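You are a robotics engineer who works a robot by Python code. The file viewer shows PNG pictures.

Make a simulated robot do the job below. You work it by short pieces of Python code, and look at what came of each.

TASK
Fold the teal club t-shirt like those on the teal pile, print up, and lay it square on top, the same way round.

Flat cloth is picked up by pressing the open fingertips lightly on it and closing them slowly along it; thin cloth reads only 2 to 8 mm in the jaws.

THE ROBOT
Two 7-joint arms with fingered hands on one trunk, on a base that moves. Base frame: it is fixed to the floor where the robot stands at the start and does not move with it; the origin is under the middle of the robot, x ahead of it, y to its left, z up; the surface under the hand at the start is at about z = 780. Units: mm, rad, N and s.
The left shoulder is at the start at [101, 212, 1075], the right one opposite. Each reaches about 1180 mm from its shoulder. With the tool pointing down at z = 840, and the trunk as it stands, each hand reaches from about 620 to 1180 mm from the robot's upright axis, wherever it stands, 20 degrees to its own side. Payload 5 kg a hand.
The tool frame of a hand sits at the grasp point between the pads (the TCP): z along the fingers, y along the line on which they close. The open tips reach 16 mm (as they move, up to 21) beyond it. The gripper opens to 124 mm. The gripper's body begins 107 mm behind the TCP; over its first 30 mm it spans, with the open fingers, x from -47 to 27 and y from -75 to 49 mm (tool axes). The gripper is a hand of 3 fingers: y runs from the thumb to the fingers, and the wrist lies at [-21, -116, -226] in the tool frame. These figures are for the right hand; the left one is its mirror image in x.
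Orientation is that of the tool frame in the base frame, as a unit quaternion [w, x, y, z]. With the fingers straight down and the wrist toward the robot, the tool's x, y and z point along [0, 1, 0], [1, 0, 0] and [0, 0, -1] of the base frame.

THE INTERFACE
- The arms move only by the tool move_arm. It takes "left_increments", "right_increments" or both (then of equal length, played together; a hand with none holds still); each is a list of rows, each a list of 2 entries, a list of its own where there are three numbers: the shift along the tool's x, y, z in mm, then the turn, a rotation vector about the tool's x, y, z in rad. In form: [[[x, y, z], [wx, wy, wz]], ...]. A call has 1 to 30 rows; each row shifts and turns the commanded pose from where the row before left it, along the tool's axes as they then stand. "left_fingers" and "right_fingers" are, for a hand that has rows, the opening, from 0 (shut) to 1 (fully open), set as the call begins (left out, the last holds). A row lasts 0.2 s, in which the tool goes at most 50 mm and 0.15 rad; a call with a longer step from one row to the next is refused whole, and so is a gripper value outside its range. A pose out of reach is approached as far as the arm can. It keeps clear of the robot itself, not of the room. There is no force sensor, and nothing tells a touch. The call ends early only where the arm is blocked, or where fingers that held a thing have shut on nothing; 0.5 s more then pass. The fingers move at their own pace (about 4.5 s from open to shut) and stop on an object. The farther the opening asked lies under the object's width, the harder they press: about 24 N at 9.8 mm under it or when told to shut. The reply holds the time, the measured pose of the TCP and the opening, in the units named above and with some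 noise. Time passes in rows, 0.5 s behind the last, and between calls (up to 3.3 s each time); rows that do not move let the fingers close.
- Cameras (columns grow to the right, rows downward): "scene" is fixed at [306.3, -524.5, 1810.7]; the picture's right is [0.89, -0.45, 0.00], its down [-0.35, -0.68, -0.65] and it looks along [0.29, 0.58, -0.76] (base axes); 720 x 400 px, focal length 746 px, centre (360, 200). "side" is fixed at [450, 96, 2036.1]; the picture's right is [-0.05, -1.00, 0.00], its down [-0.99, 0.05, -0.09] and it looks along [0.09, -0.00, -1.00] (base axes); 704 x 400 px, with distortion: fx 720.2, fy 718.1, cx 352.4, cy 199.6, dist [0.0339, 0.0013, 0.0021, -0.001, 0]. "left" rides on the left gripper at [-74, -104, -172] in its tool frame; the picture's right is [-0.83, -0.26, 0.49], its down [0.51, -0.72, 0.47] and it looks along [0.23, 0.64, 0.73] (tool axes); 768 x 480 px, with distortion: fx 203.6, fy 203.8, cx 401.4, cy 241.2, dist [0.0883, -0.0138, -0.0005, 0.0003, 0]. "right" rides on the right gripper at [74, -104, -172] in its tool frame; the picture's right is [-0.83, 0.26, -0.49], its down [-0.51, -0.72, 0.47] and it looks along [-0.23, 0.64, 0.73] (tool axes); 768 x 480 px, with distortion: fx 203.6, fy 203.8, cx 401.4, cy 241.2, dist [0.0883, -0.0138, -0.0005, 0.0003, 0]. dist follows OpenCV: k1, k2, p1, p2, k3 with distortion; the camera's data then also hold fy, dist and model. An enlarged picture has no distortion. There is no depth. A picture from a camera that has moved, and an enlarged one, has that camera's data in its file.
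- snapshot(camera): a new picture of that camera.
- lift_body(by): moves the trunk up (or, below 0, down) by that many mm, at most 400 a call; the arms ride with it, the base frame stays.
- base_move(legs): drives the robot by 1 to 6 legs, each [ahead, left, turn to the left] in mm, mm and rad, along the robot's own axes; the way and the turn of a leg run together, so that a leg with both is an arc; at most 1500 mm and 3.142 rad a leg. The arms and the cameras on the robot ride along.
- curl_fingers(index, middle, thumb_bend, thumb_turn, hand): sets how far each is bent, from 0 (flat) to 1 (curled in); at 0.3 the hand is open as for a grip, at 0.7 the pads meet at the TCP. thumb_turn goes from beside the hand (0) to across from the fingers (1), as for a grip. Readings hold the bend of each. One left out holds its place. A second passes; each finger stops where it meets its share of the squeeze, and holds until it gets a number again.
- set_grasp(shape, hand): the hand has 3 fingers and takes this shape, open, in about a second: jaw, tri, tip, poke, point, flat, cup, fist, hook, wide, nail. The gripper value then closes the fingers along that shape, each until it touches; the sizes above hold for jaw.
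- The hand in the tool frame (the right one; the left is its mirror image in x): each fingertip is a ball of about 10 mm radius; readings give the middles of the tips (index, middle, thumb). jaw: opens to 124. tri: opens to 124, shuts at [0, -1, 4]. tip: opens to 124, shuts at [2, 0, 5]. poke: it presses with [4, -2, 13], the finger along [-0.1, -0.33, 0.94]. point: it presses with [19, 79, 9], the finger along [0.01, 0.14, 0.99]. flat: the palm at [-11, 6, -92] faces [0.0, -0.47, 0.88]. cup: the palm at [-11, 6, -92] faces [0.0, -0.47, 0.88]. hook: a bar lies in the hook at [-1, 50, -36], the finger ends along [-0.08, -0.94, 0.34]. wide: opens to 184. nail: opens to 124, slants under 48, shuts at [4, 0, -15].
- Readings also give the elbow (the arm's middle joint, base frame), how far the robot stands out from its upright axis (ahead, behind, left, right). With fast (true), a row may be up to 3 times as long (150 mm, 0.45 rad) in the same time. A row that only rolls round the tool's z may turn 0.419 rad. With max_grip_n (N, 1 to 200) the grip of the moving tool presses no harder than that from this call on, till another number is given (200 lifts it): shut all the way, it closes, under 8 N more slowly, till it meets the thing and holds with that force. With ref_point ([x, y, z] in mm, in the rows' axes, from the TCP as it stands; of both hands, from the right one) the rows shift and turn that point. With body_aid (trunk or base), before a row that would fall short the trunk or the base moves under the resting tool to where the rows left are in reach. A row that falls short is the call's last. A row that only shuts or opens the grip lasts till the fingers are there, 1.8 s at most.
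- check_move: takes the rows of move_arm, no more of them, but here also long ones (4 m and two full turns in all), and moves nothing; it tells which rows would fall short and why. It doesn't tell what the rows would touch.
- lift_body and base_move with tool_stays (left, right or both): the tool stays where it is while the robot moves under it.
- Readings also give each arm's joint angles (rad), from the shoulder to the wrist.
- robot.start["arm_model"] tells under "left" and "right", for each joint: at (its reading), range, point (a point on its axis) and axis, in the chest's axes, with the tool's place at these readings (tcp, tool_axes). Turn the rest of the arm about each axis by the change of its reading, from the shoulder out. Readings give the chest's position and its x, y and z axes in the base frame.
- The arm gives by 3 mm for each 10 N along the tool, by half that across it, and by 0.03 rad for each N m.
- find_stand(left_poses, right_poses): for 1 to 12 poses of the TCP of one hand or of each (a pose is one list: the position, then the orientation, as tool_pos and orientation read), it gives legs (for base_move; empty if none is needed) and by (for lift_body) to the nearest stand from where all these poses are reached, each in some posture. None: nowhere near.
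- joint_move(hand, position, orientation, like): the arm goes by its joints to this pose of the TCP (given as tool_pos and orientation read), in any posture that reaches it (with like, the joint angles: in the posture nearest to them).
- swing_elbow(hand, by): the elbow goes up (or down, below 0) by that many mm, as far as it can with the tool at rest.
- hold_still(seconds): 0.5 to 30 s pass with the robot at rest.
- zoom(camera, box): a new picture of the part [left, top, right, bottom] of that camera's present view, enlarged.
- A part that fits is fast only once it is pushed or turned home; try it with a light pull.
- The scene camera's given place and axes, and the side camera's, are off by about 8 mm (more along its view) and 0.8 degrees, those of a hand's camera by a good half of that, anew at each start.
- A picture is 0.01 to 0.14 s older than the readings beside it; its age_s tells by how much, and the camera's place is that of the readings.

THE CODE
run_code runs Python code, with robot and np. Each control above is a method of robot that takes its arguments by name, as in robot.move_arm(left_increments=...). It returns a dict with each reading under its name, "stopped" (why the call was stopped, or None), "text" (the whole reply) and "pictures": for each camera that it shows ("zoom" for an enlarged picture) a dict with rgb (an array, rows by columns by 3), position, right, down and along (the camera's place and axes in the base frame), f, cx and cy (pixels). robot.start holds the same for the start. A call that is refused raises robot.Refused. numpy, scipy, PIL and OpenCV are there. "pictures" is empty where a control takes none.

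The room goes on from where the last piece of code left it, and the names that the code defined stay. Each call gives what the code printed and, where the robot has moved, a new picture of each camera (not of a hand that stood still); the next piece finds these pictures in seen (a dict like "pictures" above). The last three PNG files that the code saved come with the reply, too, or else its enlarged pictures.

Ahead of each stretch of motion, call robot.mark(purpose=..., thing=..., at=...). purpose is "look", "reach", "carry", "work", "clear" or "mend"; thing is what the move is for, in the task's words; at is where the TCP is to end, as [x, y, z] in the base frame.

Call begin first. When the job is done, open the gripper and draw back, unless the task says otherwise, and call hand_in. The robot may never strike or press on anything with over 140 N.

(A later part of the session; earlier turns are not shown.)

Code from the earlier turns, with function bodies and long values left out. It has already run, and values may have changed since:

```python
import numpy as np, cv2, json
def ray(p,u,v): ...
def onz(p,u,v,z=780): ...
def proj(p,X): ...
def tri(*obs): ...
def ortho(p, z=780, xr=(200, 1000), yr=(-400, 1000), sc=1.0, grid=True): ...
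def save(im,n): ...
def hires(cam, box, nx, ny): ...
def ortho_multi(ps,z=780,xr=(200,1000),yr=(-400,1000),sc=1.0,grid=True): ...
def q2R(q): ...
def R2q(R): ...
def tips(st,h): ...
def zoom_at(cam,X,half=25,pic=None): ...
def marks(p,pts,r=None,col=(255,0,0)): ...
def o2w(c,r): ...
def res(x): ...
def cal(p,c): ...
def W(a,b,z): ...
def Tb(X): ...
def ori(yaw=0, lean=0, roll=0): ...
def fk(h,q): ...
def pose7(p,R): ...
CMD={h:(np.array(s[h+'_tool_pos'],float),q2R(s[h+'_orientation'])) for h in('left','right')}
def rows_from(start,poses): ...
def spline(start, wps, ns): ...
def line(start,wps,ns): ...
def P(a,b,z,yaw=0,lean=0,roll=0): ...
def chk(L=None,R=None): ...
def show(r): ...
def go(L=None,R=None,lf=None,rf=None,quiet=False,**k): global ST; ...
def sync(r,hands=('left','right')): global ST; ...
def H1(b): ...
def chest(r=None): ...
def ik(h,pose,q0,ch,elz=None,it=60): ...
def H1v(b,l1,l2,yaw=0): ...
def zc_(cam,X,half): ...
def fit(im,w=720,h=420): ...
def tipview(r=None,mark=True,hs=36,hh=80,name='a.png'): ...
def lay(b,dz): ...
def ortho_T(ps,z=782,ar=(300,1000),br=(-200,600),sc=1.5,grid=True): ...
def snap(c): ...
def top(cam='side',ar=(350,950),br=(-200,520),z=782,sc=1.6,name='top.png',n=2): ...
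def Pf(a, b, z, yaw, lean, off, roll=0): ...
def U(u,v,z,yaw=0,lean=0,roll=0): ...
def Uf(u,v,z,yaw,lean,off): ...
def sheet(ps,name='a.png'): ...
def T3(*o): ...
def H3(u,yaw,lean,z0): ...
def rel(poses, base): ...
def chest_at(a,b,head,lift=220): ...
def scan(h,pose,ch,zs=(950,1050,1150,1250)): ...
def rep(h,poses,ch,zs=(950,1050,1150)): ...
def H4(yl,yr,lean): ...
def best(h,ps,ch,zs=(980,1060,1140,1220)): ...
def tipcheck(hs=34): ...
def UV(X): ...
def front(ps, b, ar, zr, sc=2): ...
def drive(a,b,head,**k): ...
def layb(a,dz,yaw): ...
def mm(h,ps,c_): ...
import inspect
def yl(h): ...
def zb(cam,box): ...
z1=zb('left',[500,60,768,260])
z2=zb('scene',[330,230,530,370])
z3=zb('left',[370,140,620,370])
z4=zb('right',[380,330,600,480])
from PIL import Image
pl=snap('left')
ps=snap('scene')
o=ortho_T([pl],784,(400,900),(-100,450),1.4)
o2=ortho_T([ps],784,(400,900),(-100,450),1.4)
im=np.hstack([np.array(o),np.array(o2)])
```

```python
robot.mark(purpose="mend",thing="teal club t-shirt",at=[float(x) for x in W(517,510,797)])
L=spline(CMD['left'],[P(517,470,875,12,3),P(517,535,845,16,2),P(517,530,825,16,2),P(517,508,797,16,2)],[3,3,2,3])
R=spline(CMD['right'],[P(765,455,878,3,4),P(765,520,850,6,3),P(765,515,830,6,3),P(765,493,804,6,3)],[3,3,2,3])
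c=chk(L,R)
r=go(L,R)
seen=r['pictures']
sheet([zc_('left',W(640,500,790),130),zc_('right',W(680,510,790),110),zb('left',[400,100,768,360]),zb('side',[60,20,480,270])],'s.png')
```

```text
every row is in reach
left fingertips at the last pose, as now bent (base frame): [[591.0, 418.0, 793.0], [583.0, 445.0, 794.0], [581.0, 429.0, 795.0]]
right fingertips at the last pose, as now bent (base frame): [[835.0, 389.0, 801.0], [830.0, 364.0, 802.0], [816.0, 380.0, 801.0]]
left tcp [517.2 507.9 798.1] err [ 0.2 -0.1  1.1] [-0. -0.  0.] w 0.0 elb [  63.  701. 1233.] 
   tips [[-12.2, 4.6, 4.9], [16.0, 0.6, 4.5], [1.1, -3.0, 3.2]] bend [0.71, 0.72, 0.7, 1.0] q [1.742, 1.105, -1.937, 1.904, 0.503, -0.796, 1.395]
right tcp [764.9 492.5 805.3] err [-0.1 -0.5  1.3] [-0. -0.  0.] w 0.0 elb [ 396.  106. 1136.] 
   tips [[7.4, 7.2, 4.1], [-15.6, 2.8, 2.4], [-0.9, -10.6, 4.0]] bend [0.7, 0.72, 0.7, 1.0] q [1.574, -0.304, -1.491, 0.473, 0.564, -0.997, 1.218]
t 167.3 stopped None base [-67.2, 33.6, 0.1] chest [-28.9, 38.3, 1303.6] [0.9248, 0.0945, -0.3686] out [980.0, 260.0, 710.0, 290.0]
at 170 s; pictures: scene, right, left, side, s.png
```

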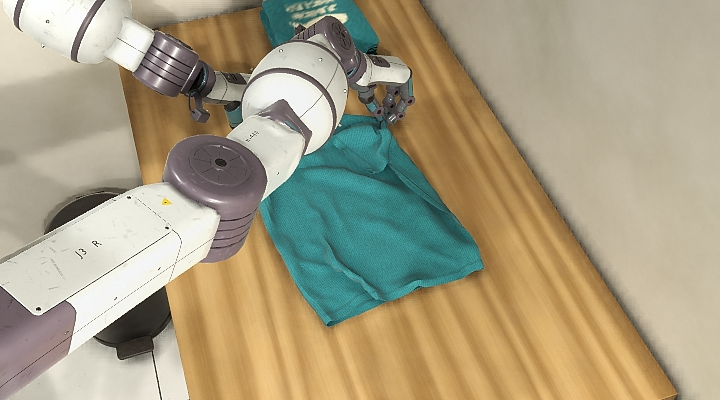

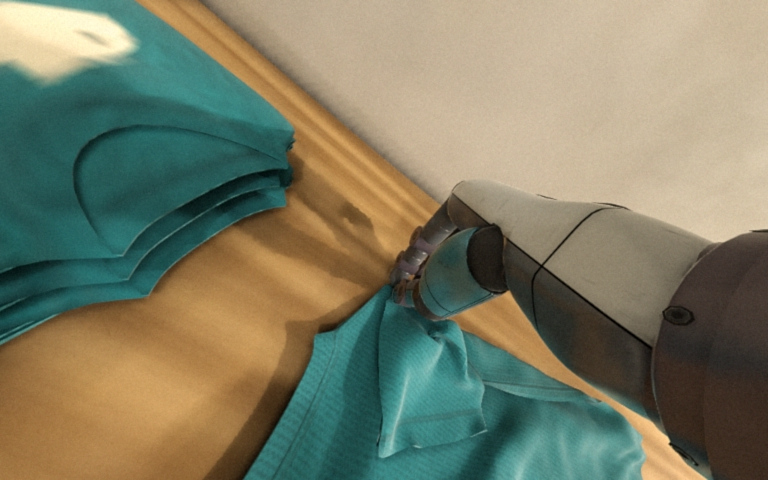

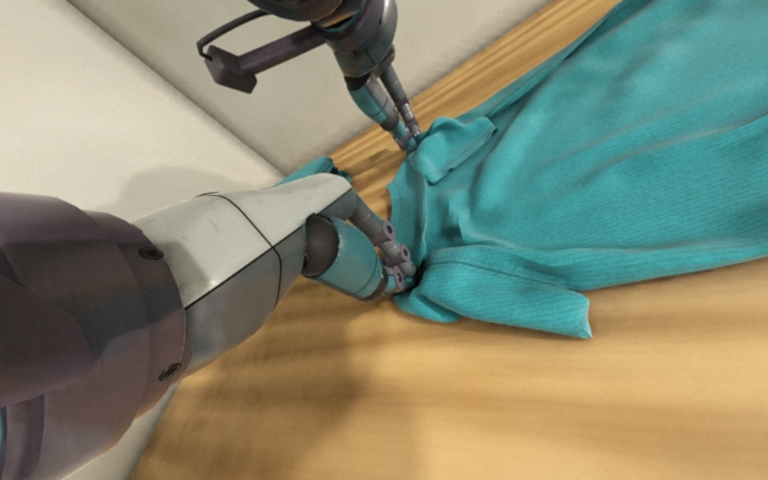

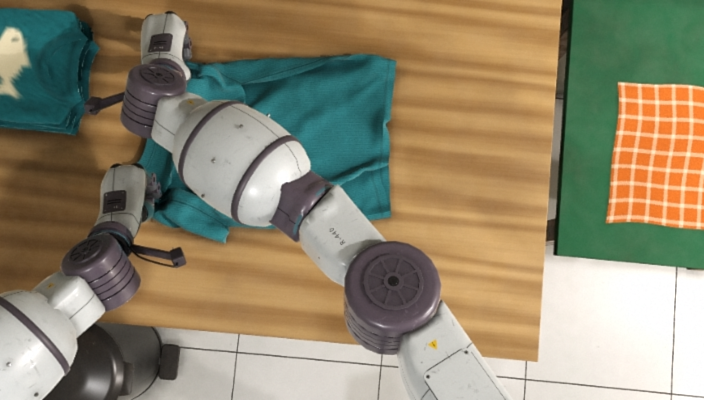

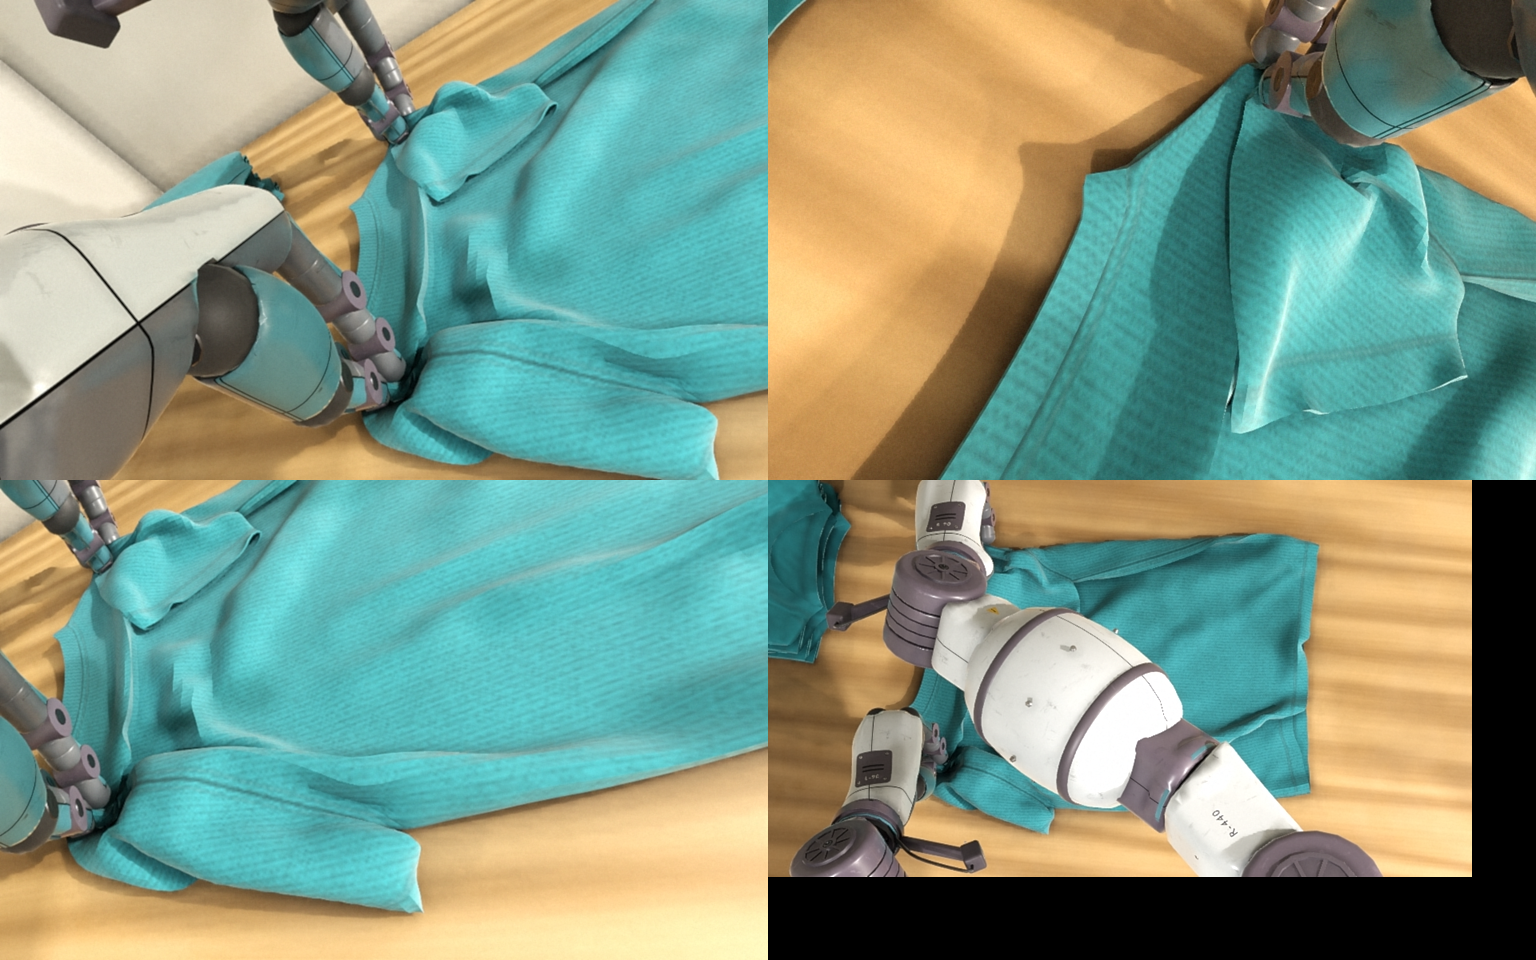

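```python
za=zc_('scene',W(810,110,785),55); zb_=zc_('scene',W(520,110,785),55); zc=zc_('side',W(800,130,785),60); zd=zc_('side',W(530,130,785),60)
sheet([za,zb_,zc,zd],'s.png')
top(ar=(430,900),br=(20,560),sc=2,name='t.png')
```

```text
at 171 s; pictures: s.png, t.png
```

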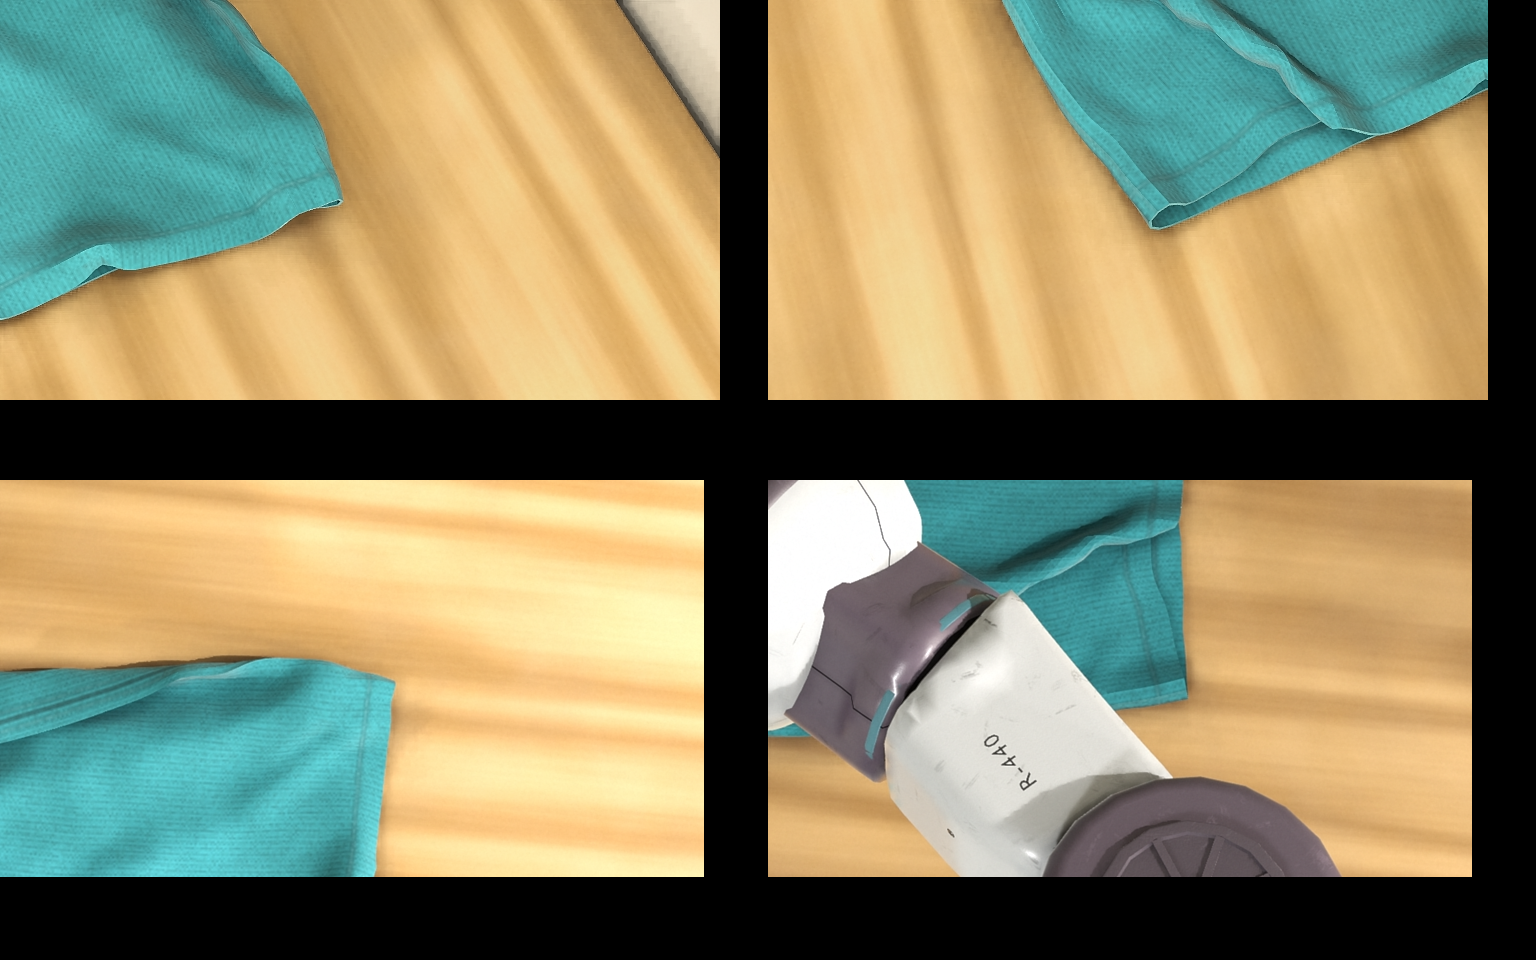

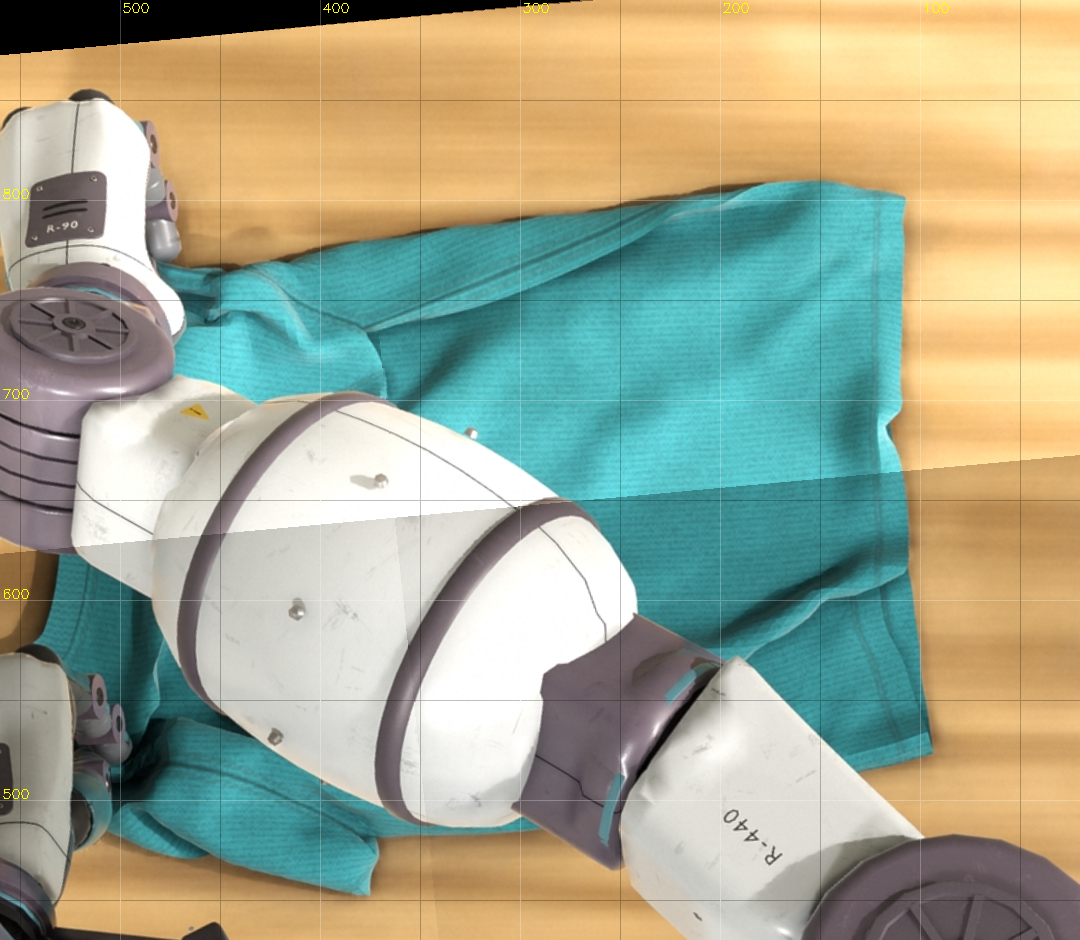

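```python
robot.mark(purpose="clear",thing="teal club t-shirt",at=[float(x) for x in W(517,508,850)])
L=spline(CMD['left'],[P(517,508,798,16,2),P(517,509,815,16,2),P(517,505,850,14,2)],[4,2,2])
R=spline(CMD['right'],[P(765,493,805,6,3),P(765,494,822,6,3),P(765,490,856,8,3)],[4,2,2])
r=go(L,R,lf=0.27,rf=0.27,quiet=True)
seen=r['pictures']
sheet([seen['left'],seen['right']],'s.png')
L=spline(CMD['left'],[P(520,400,900,-5,3),P(535,220,890,-35,3),P(545,128,835,-45,1.5)],[4,5,4])
R=spline(CMD['right'],[P(770,390,900,25,3),P(782,220,895,65,3),P(787,138,842,80,1.5)],[4,5,4])
c=chk(L,R)
```

```text
Traceback (most recent call last):
  File "code90", line 6, in <module>
    sheet([seen['left'],seen['right']],'s.png')
           ~~~~^^^^^^^^
KeyError: 'left'
at 174 s; pictures: scene, right, left, side
```

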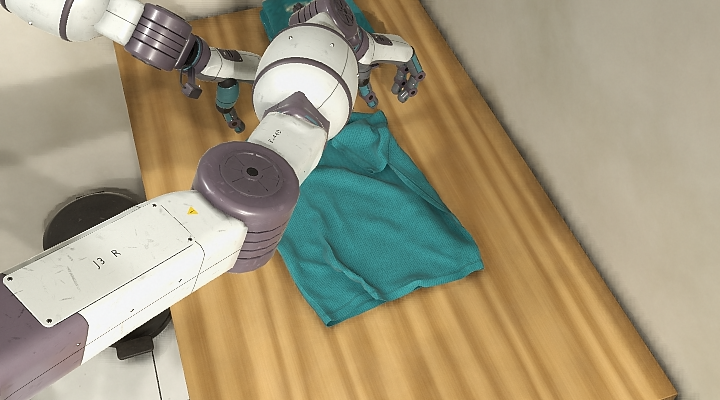

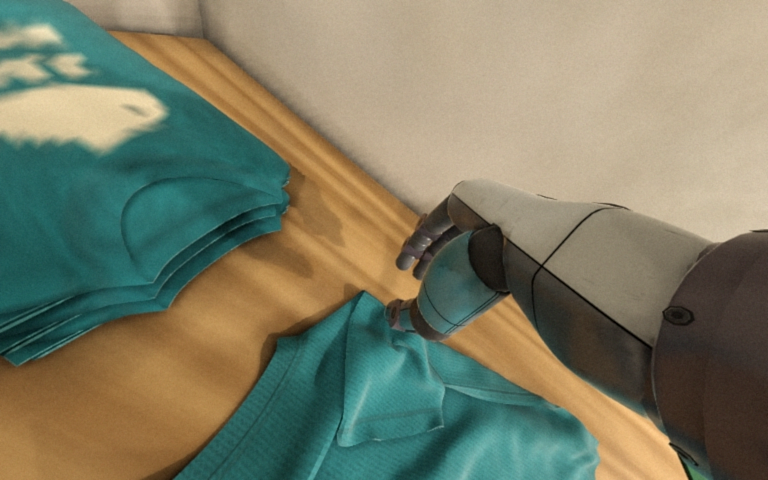

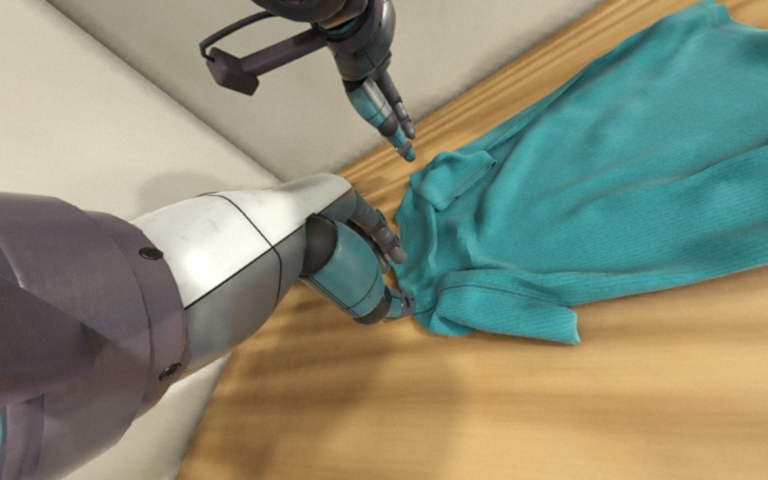

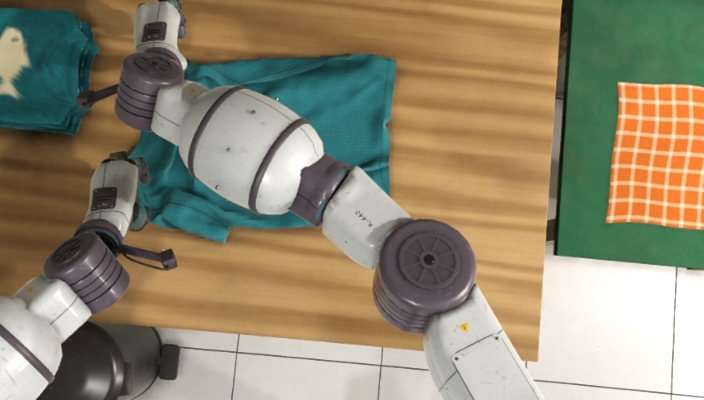

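```python
print(r['pictures'].keys())
robot.mark(purpose="mend",thing="teal club t-shirt",at=[float(x) for x in W(545,128,835)])
L=spline(CMD['left'],[P(520,400,895,-5,3),P(535,220,885,-35,3),P(545,128,830,-45,1.5)],[4,5,4])
R=spline(CMD['right'],[P(770,390,898,25,3),P(782,220,890,62,3),P(787,138,838,80,1.5)],[4,5,4])
c=chk(L,R)
if 'every row is in reach' in c['text']:
    r=go(L,R)
    top(ar=(430,900),br=(20,580),sc=2,name='t.png')
```

```text
dict_keys([])
every row is in reach
left fingertips at the last pose, as now bent (base frame): [[566.0, 23.0, 827.0], [585.0, 36.0, 827.0], [540.0, 71.0, 827.0]]
right fingertips at the last pose, as now bent (base frame): [[798.0, 52.0, 835.0], [820.0, 45.0, 835.0], [789.0, -2.0, 834.0]]
left tcp [543.5 128.3 831.4] err [-1.5  0.3  1.4] [-0.  0.  0.] w 32.9 elb [ 278.  575. 1252.] 
   tips [[-7.5, 26.2, 5.3], [15.2, 27.0, 4.9], [-0.8, -27.4, 3.8]] bend [0.59, 0.59, 0.6, 1.0] q [1.883, 0.585, -2.032, 1.908, 0.881, -0.525, 0.681]
right tcp [786.  137.9 839.5] err [-1.  -0.1  1.5] [-0.01 -0.    0.01] w 34.3 elb [ 470. -291. 1134.] 
   tips [[7.8, 26.5, 5.8], [-15.0, 27.1, 5.4], [0.1, -27.9, 3.5]] bend [0.59, 0.59, 0.59, 1.0] q [1.541, 0.562, -1.358, 1.178, 1.689, -0.874, -0.73]
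t 177.6 stopped None base [-67.2, 33.7, 0.1] chest [-29.4, 38.7, 1303.1] [0.9244, 0.0944, -0.3697] out [910.0, 260.0, 540.0, 520.0]
at 178 s; pictures: scene, right, left, side, t.png
```

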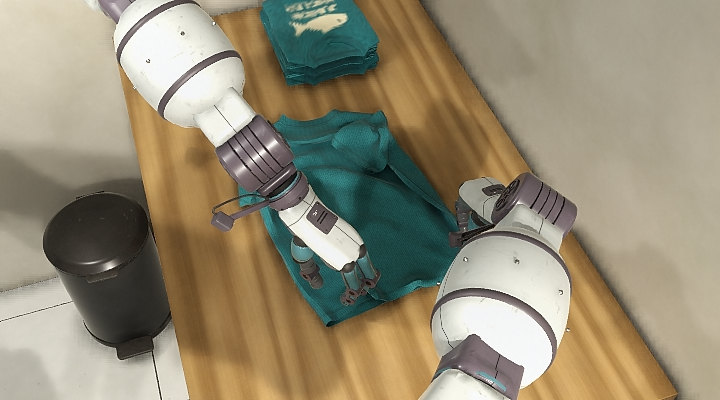

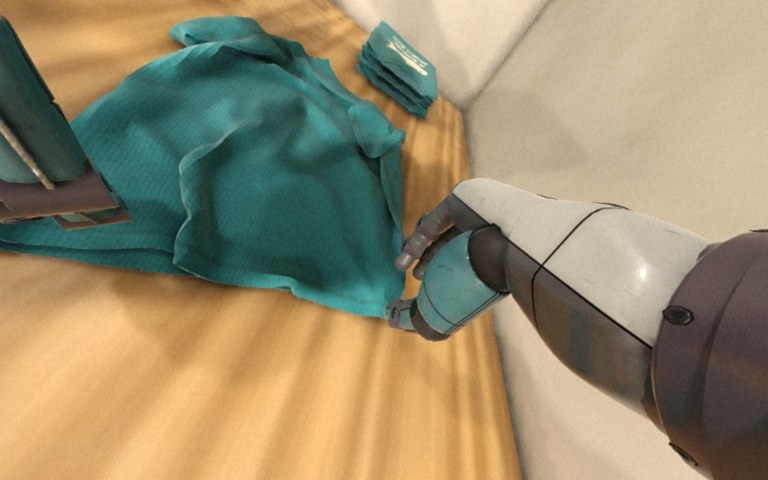

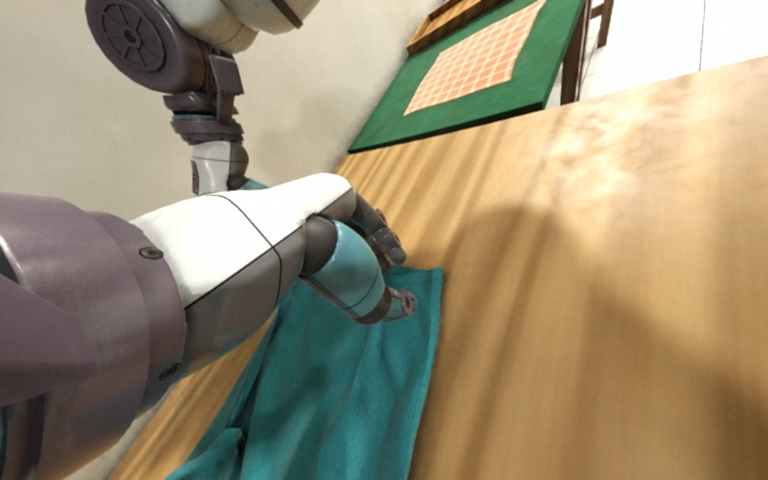

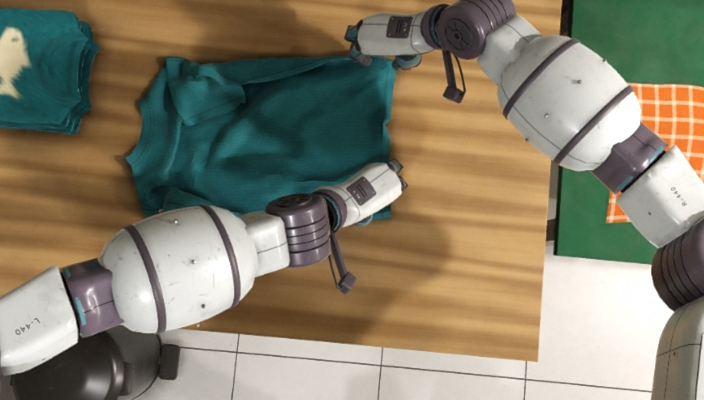

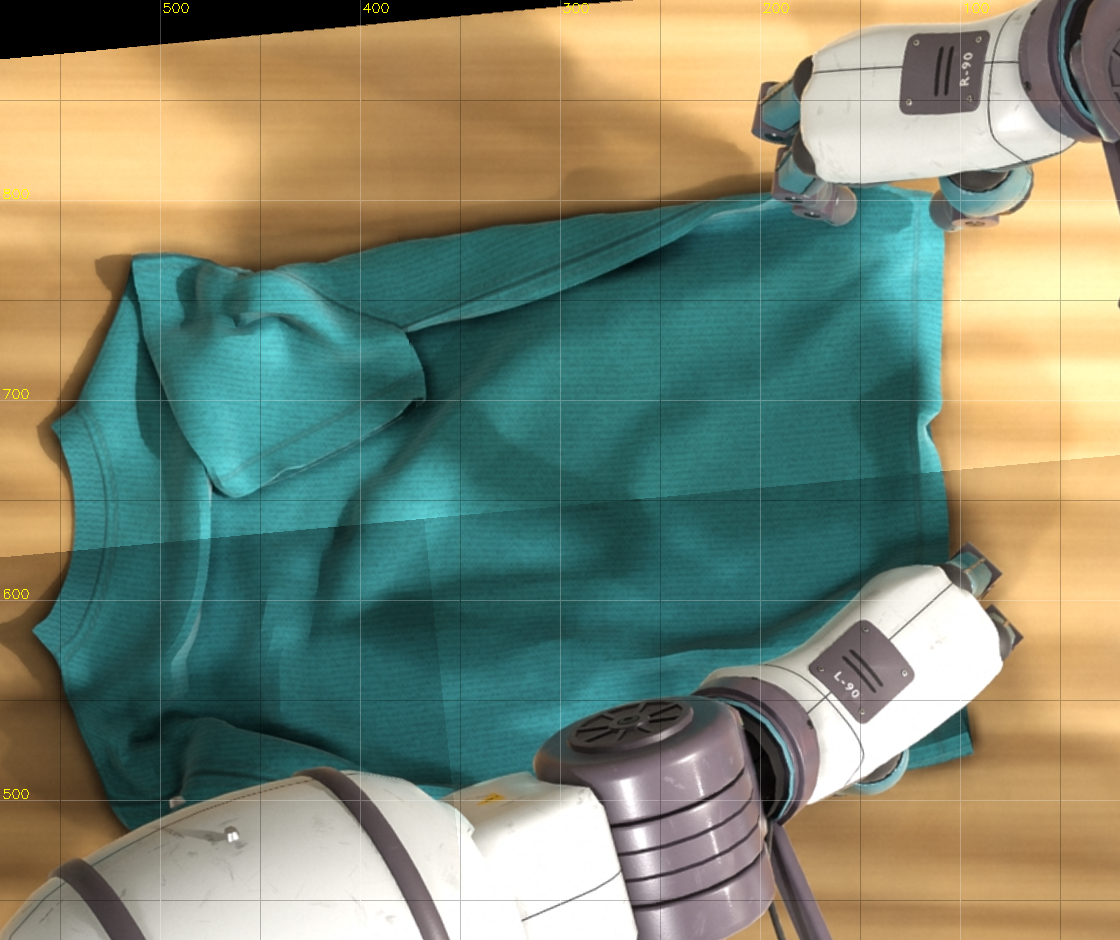

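```python
robot.mark(purpose="mend",thing="teal club t-shirt",at=[float(x) for x in W(545,127,789)])
L=spline(CMD['left'],[P(545,127,800,-45,1.5),P(545,127,789,-45,1.5)],[2,2])
R=spline(CMD['right'],[P(787,139,807,80,1.5),P(787,139,796,80,1.5)],[2,2])
r=go(L,R)
tipview(r,name='s.png')
```

```text
left tcp [544.1 127.2 793.9] err [-0.9  0.2  4.9] [-0. -0.  0.] w 32.9 elb [ 281.  567. 1226.] 
   tips [[-7.5, 26.2, 5.3], [15.2, 27.0, 4.9], [-0.8, -27.4, 3.8]] bend [0.59, 0.59, 0.59, 1.0] q [1.826, 0.565, -2.039, 1.859, 0.824, -0.499, 0.698]
right tcp [786.1 138.7 802.2] err [-0.9 -0.3  6.2] [-0.01 -0.   -0.  ] w 34.3 elb [ 465. -278. 1113.] 
   tips [[7.8, 26.5, 5.8], [-15.0, 27.1, 5.4], [0.1, -27.9, 3.5]] bend [0.6, 0.59, 0.59, 1.0] q [1.497, 0.532, -1.344, 1.117, 1.7, -0.853, -0.799]
t 178.6 stopped None base [-67.2, 33.6, 0.1] chest [-29.8, 38.4, 1302.3] [0.9242, 0.0944, -0.3701] out [910.0, 260.0, 530.0, 510.0]
at 179 s; pictures: scene, right, left, side, s.png
```

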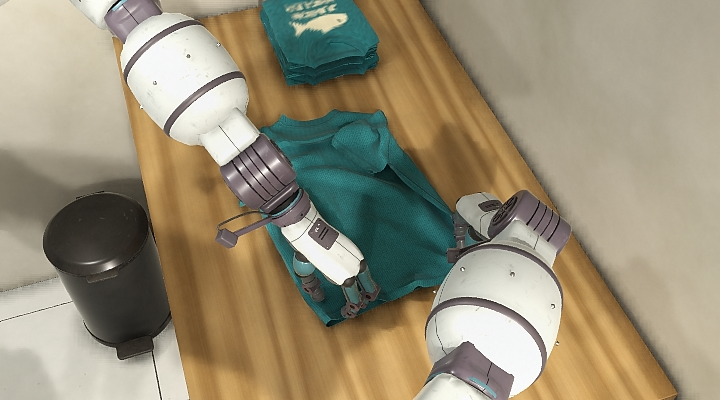

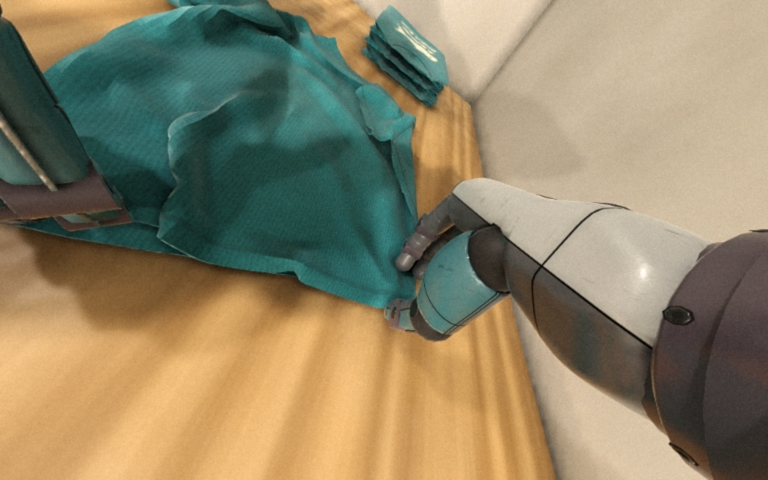

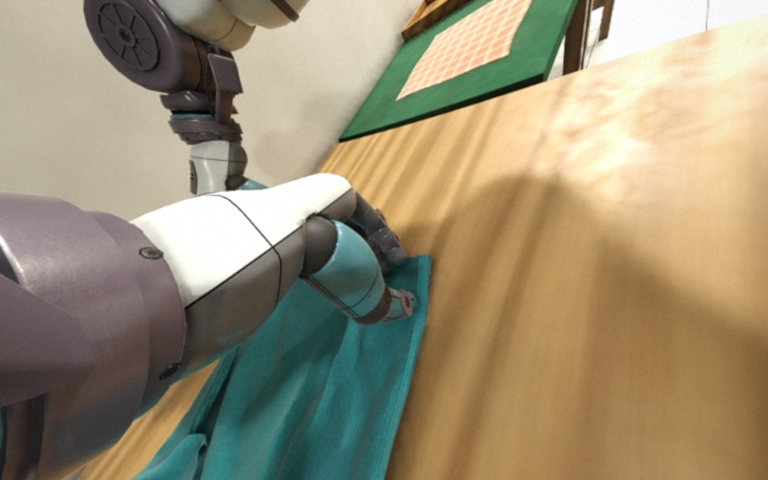

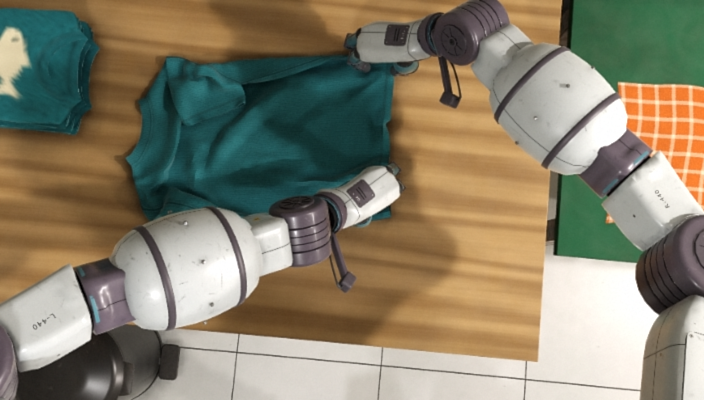

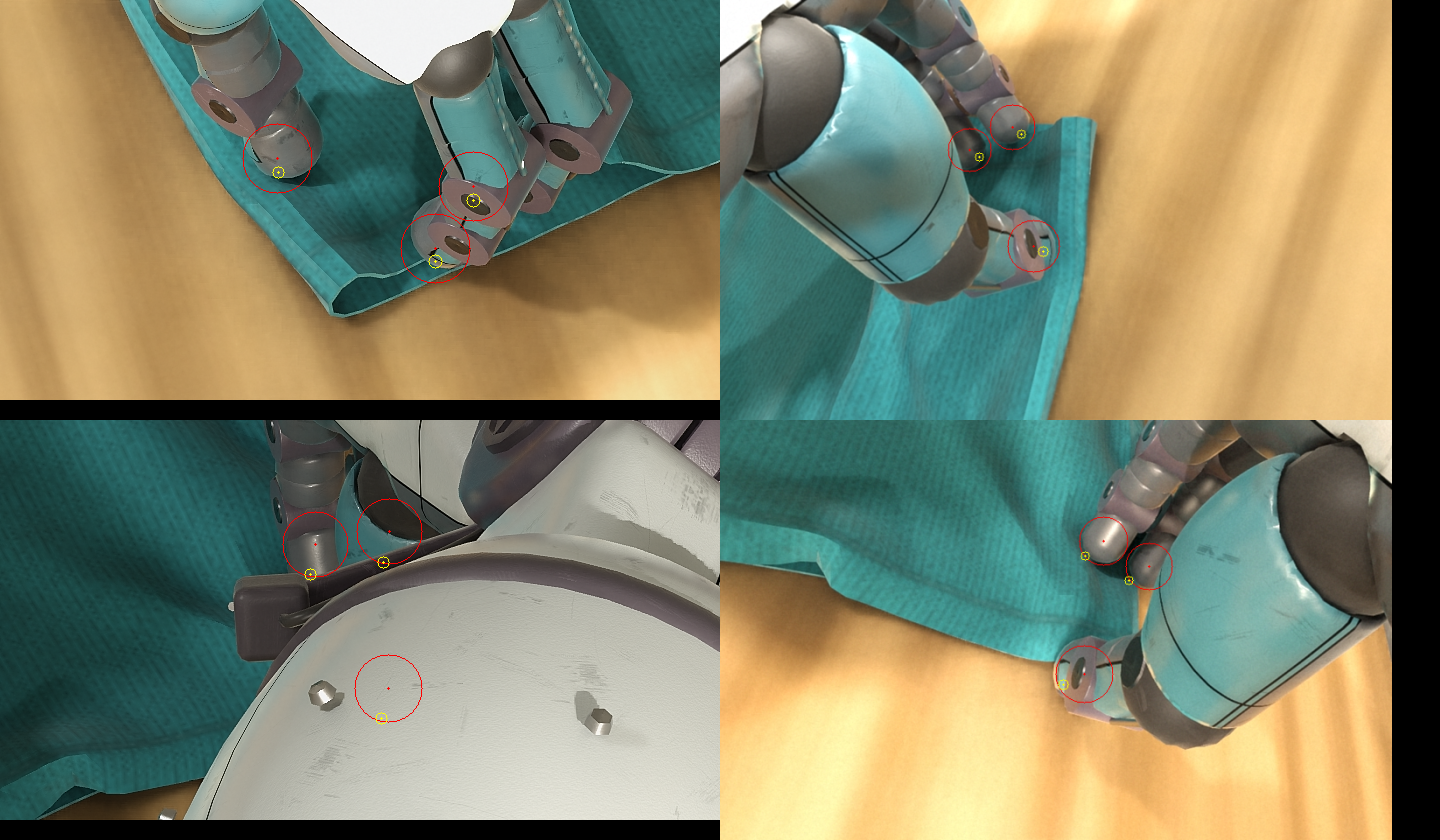

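```python
robot.mark(purpose="mend",thing="teal club t-shirt",at=[float(x) for x in W(535,110,850)])
L=spline(CMD['left'],[P(545,127,790,-45,1.5),P(545,127,790,-45,1.5)],[1,7])
R=spline(CMD['right'],[P(787,139,798,80,1.5),P(787,139,798,80,1.5)],[1,7])
r=go(L,R,lf=0.0,rf=0.0)
L=spline(CMD['left'],[P(544,126,808,-45,1.5),P(532,112,850,-45,1.5)],[2,2])
R=spline(CMD['right'],[P(787,137,816,80,1.5),P(792,118,857,80,1.5)],[2,2])
r=go(L,R)
seen=r['pictures']
sheet([zc_('left',W(532,112,835),55),zc_('right',W(792,118,835),55),zc_('scene',W(540,110,820),70),zb('right',[0,0,480,340])],'s.png')
```

```text
left tcp [543.4 127.  793.6] err [-1.6  0.   3.6] [-0.  0.  0.] w 0.0 elb [ 281.  568. 1225.] 
   tips [[-8.6, 5.5, 6.0], [15.3, 3.2, 4.6], [-0.3, -11.6, 3.9]] bend [0.68, 0.71, 0.7, 1.0] q [1.826, 0.567, -2.037, 1.861, 0.82, -0.503, 0.7]
right tcp [785.6 139.3 803. ] err [-1.4  0.3  5. ] [-0.01 -0.   -0.  ] w 0.0 elb [ 466. -279. 1113.] 
   tips [[9.1, 16.8, 5.2], [-16.4, 6.6, 6.4], [0.5, -9.5, 4.3]] bend [0.65, 0.7, 0.7, 1.0] q [1.499, 0.532, -1.344, 1.121, 1.698, -0.855, -0.796]
t 180.7 stopped None base [-67.2, 33.6, 0.1] chest [-29.5, 38.5, 1301.9] [0.9238, 0.0943, -0.3711] out [910.0, 260.0, 530.0, 510.0]
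left tcp [530.7 111.3 852. ] err [-1.3 -0.7  2. ] [-0. -0.  0.] w 0.0 elb [ 280.  573. 1260.] 
   tips [[-10.0, 5.4, 6.0], [15.7, 4.6, 4.6], [2.4, -10.0, 3.7]] bend [0.69, 0.71, 0.7, 1.0] q [1.901, 0.581, -2.014, 1.962, 0.866, -0.576, 0.731]
right tcp [791.4 117.4 857.9] err [-0.6 -0.6  0.9] [-0. -0. -0.] w 0.0 elb [ 469. -304. 1142.] 
   tips [[8.4, 14.7, 3.5], [-17.3, 3.6, 5.0], [0.6, -5.3, 3.1]] bend [0.68, 0.71, 0.7, 1.0] q [1.553, 0.593, -1.339, 1.194, 1.709, -0.911, -0.75]
t 183.0 stopped None base [-67.1, 33.6, 0.1] chest [-28.4, 38.1, 1302.9] [0.9242, 0.0944, -0.3702] out [910.0, 260.0, 540.0, 540.0]
at 183 s; pictures: scene, right, left, side, s.png
```

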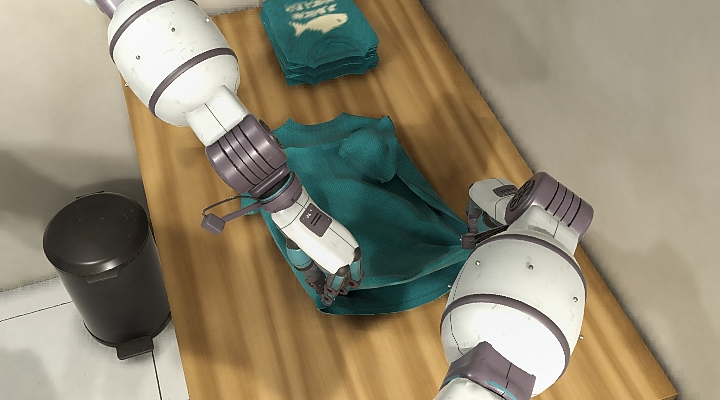

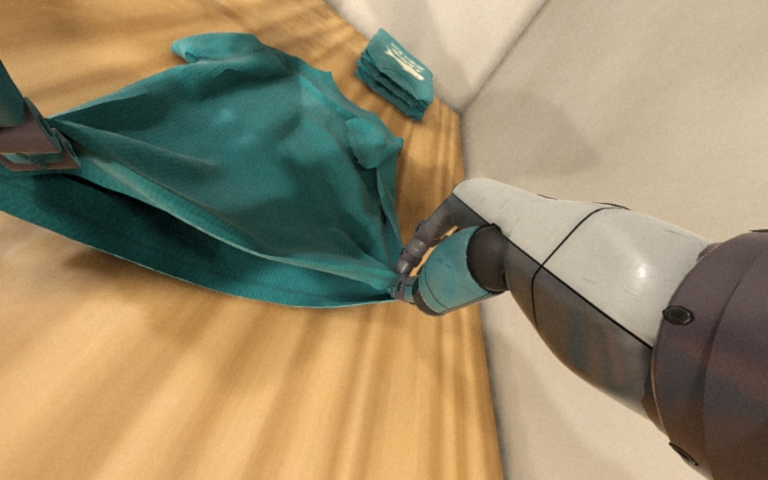

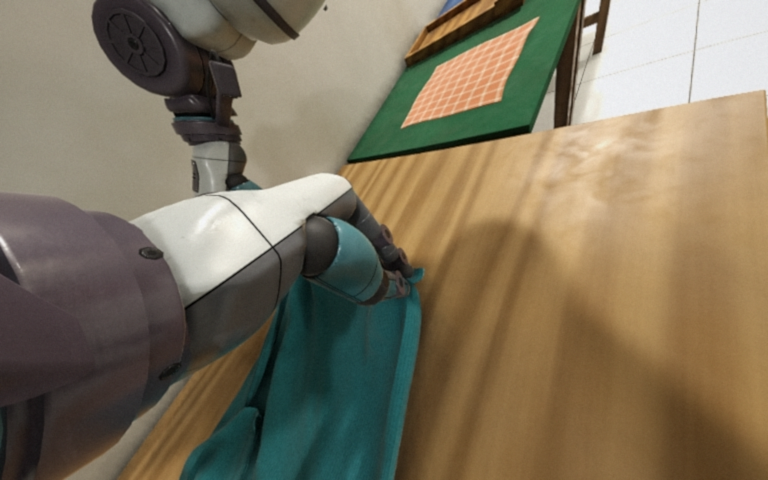

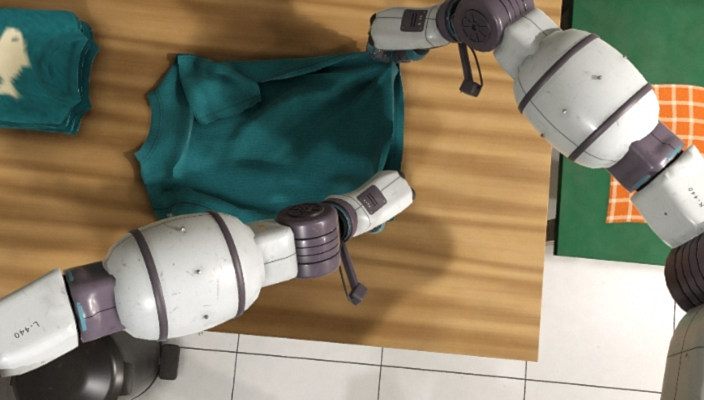

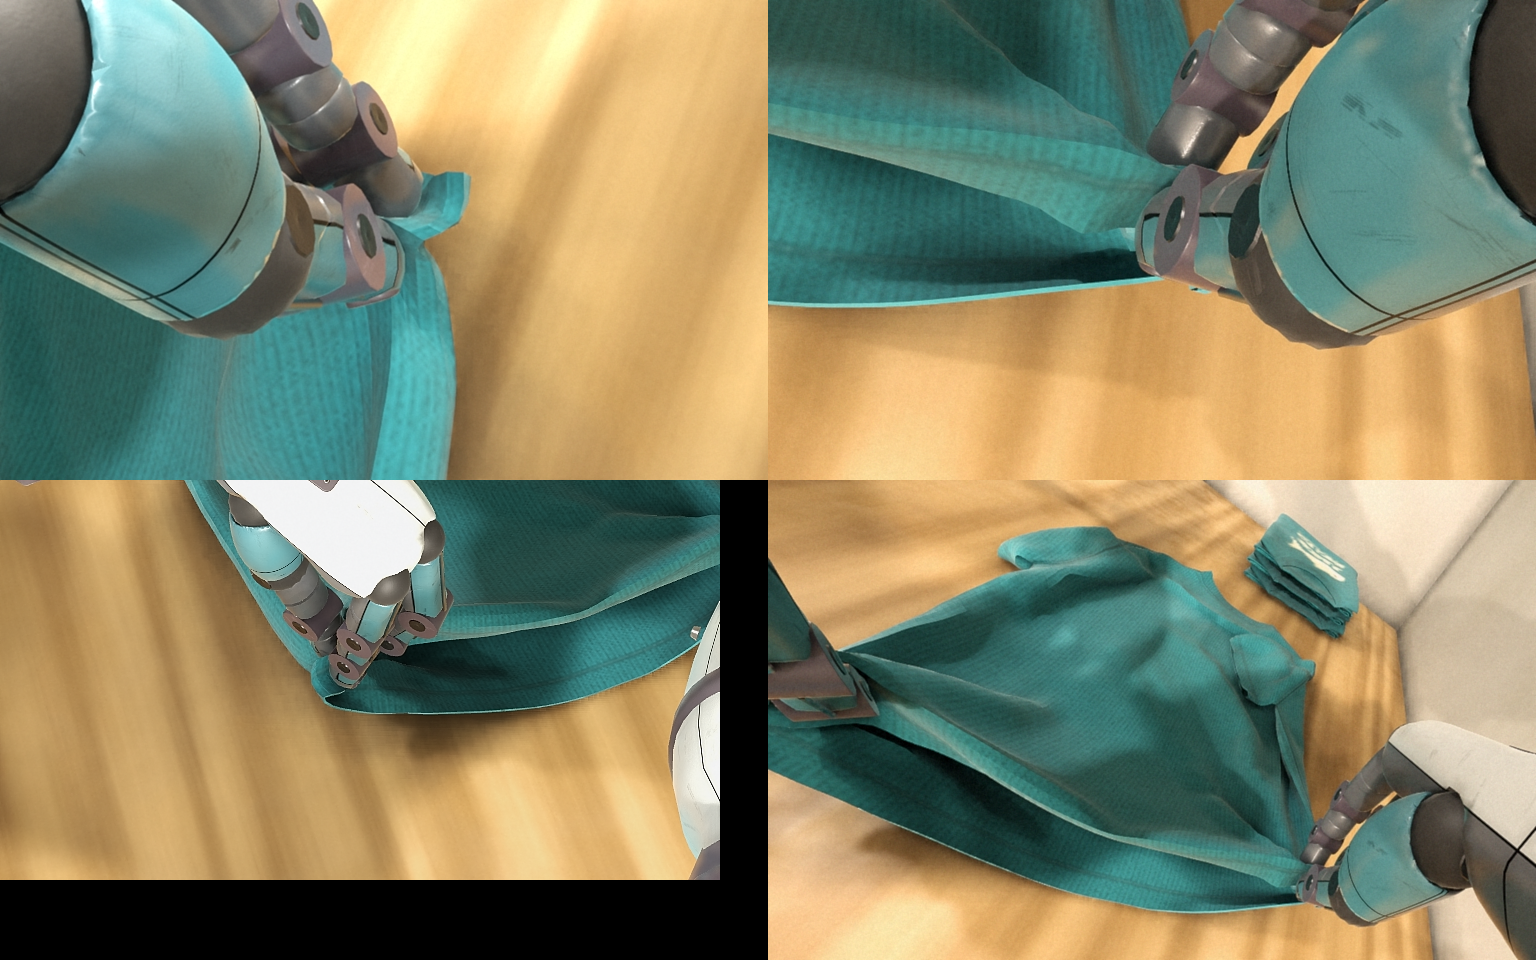

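```python
robot.mark(purpose="mend",thing="teal club t-shirt",at=[float(x) for x in W(500,20,880)])
L=spline(CMD['left'],[P(515,75,880,-45,1.5),P(500,20,880,-45,1.5)],[3,3])
R=spline(CMD['right'],[P(790,77,887,80,1.5),P(785,20,887,80,1.5)],[3,3])
c=chk(L,R)
r=go(L,R)
seen=r['pictures']
sheet([zc_('scene',W(520,30,850),80),zc_('right',W(785,20,865),70),zb('left',[200,220,560,480]),zb('right',[0,0,480,380])],'s.png')
```

```text
every row is in reach
left fingertips at the last pose, as now bent (base frame): [[492.0, -62.0, 876.0], [511.0, -46.0, 877.0], [492.0, -42.0, 877.0]]
right fingertips at the last pose, as now bent (base frame): [[775.0, -76.0, 884.0], [796.0, -94.0, 883.0], [775.0, -96.0, 884.0]]
left tcp [498.2  20.3 882. ] err [-1.8  0.3  2. ] [-0.  0. -0.] w 0.0 elb [ 317.  527. 1245.] 
   tips [[-10.0, 5.4, 6.0], [15.7, 4.6, 4.6], [2.4, -10.0, 3.7]] bend [0.69, 0.71, 0.7, 1.0] q [1.864, 0.457, -1.92, 2.04, 0.775, -0.761, 0.906]
right tcp [783.9  19.9 887.9] err [-1.1 -0.1  0.9] [-0. -0. -0.] w 0.0 elb [ 441. -383. 1158.] 
   tips [[8.4, 14.7, 3.5], [-17.3, 3.6, 5.0], [0.6, -5.3, 3.1]] bend [0.68, 0.71, 0.7, 1.0] q [1.541, 0.77, -1.293, 1.314, 1.763, -0.963, -0.806]
t 185.1 stopped None base [-67.2, 33.7, 0.1] chest [-28.5, 38.9, 1302.9] [0.9241, 0.0944, -0.3703] out [880.0, 260.0, 480.0, 610.0]
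at 186 s; pictures: scene, right, left, side, s.png
```

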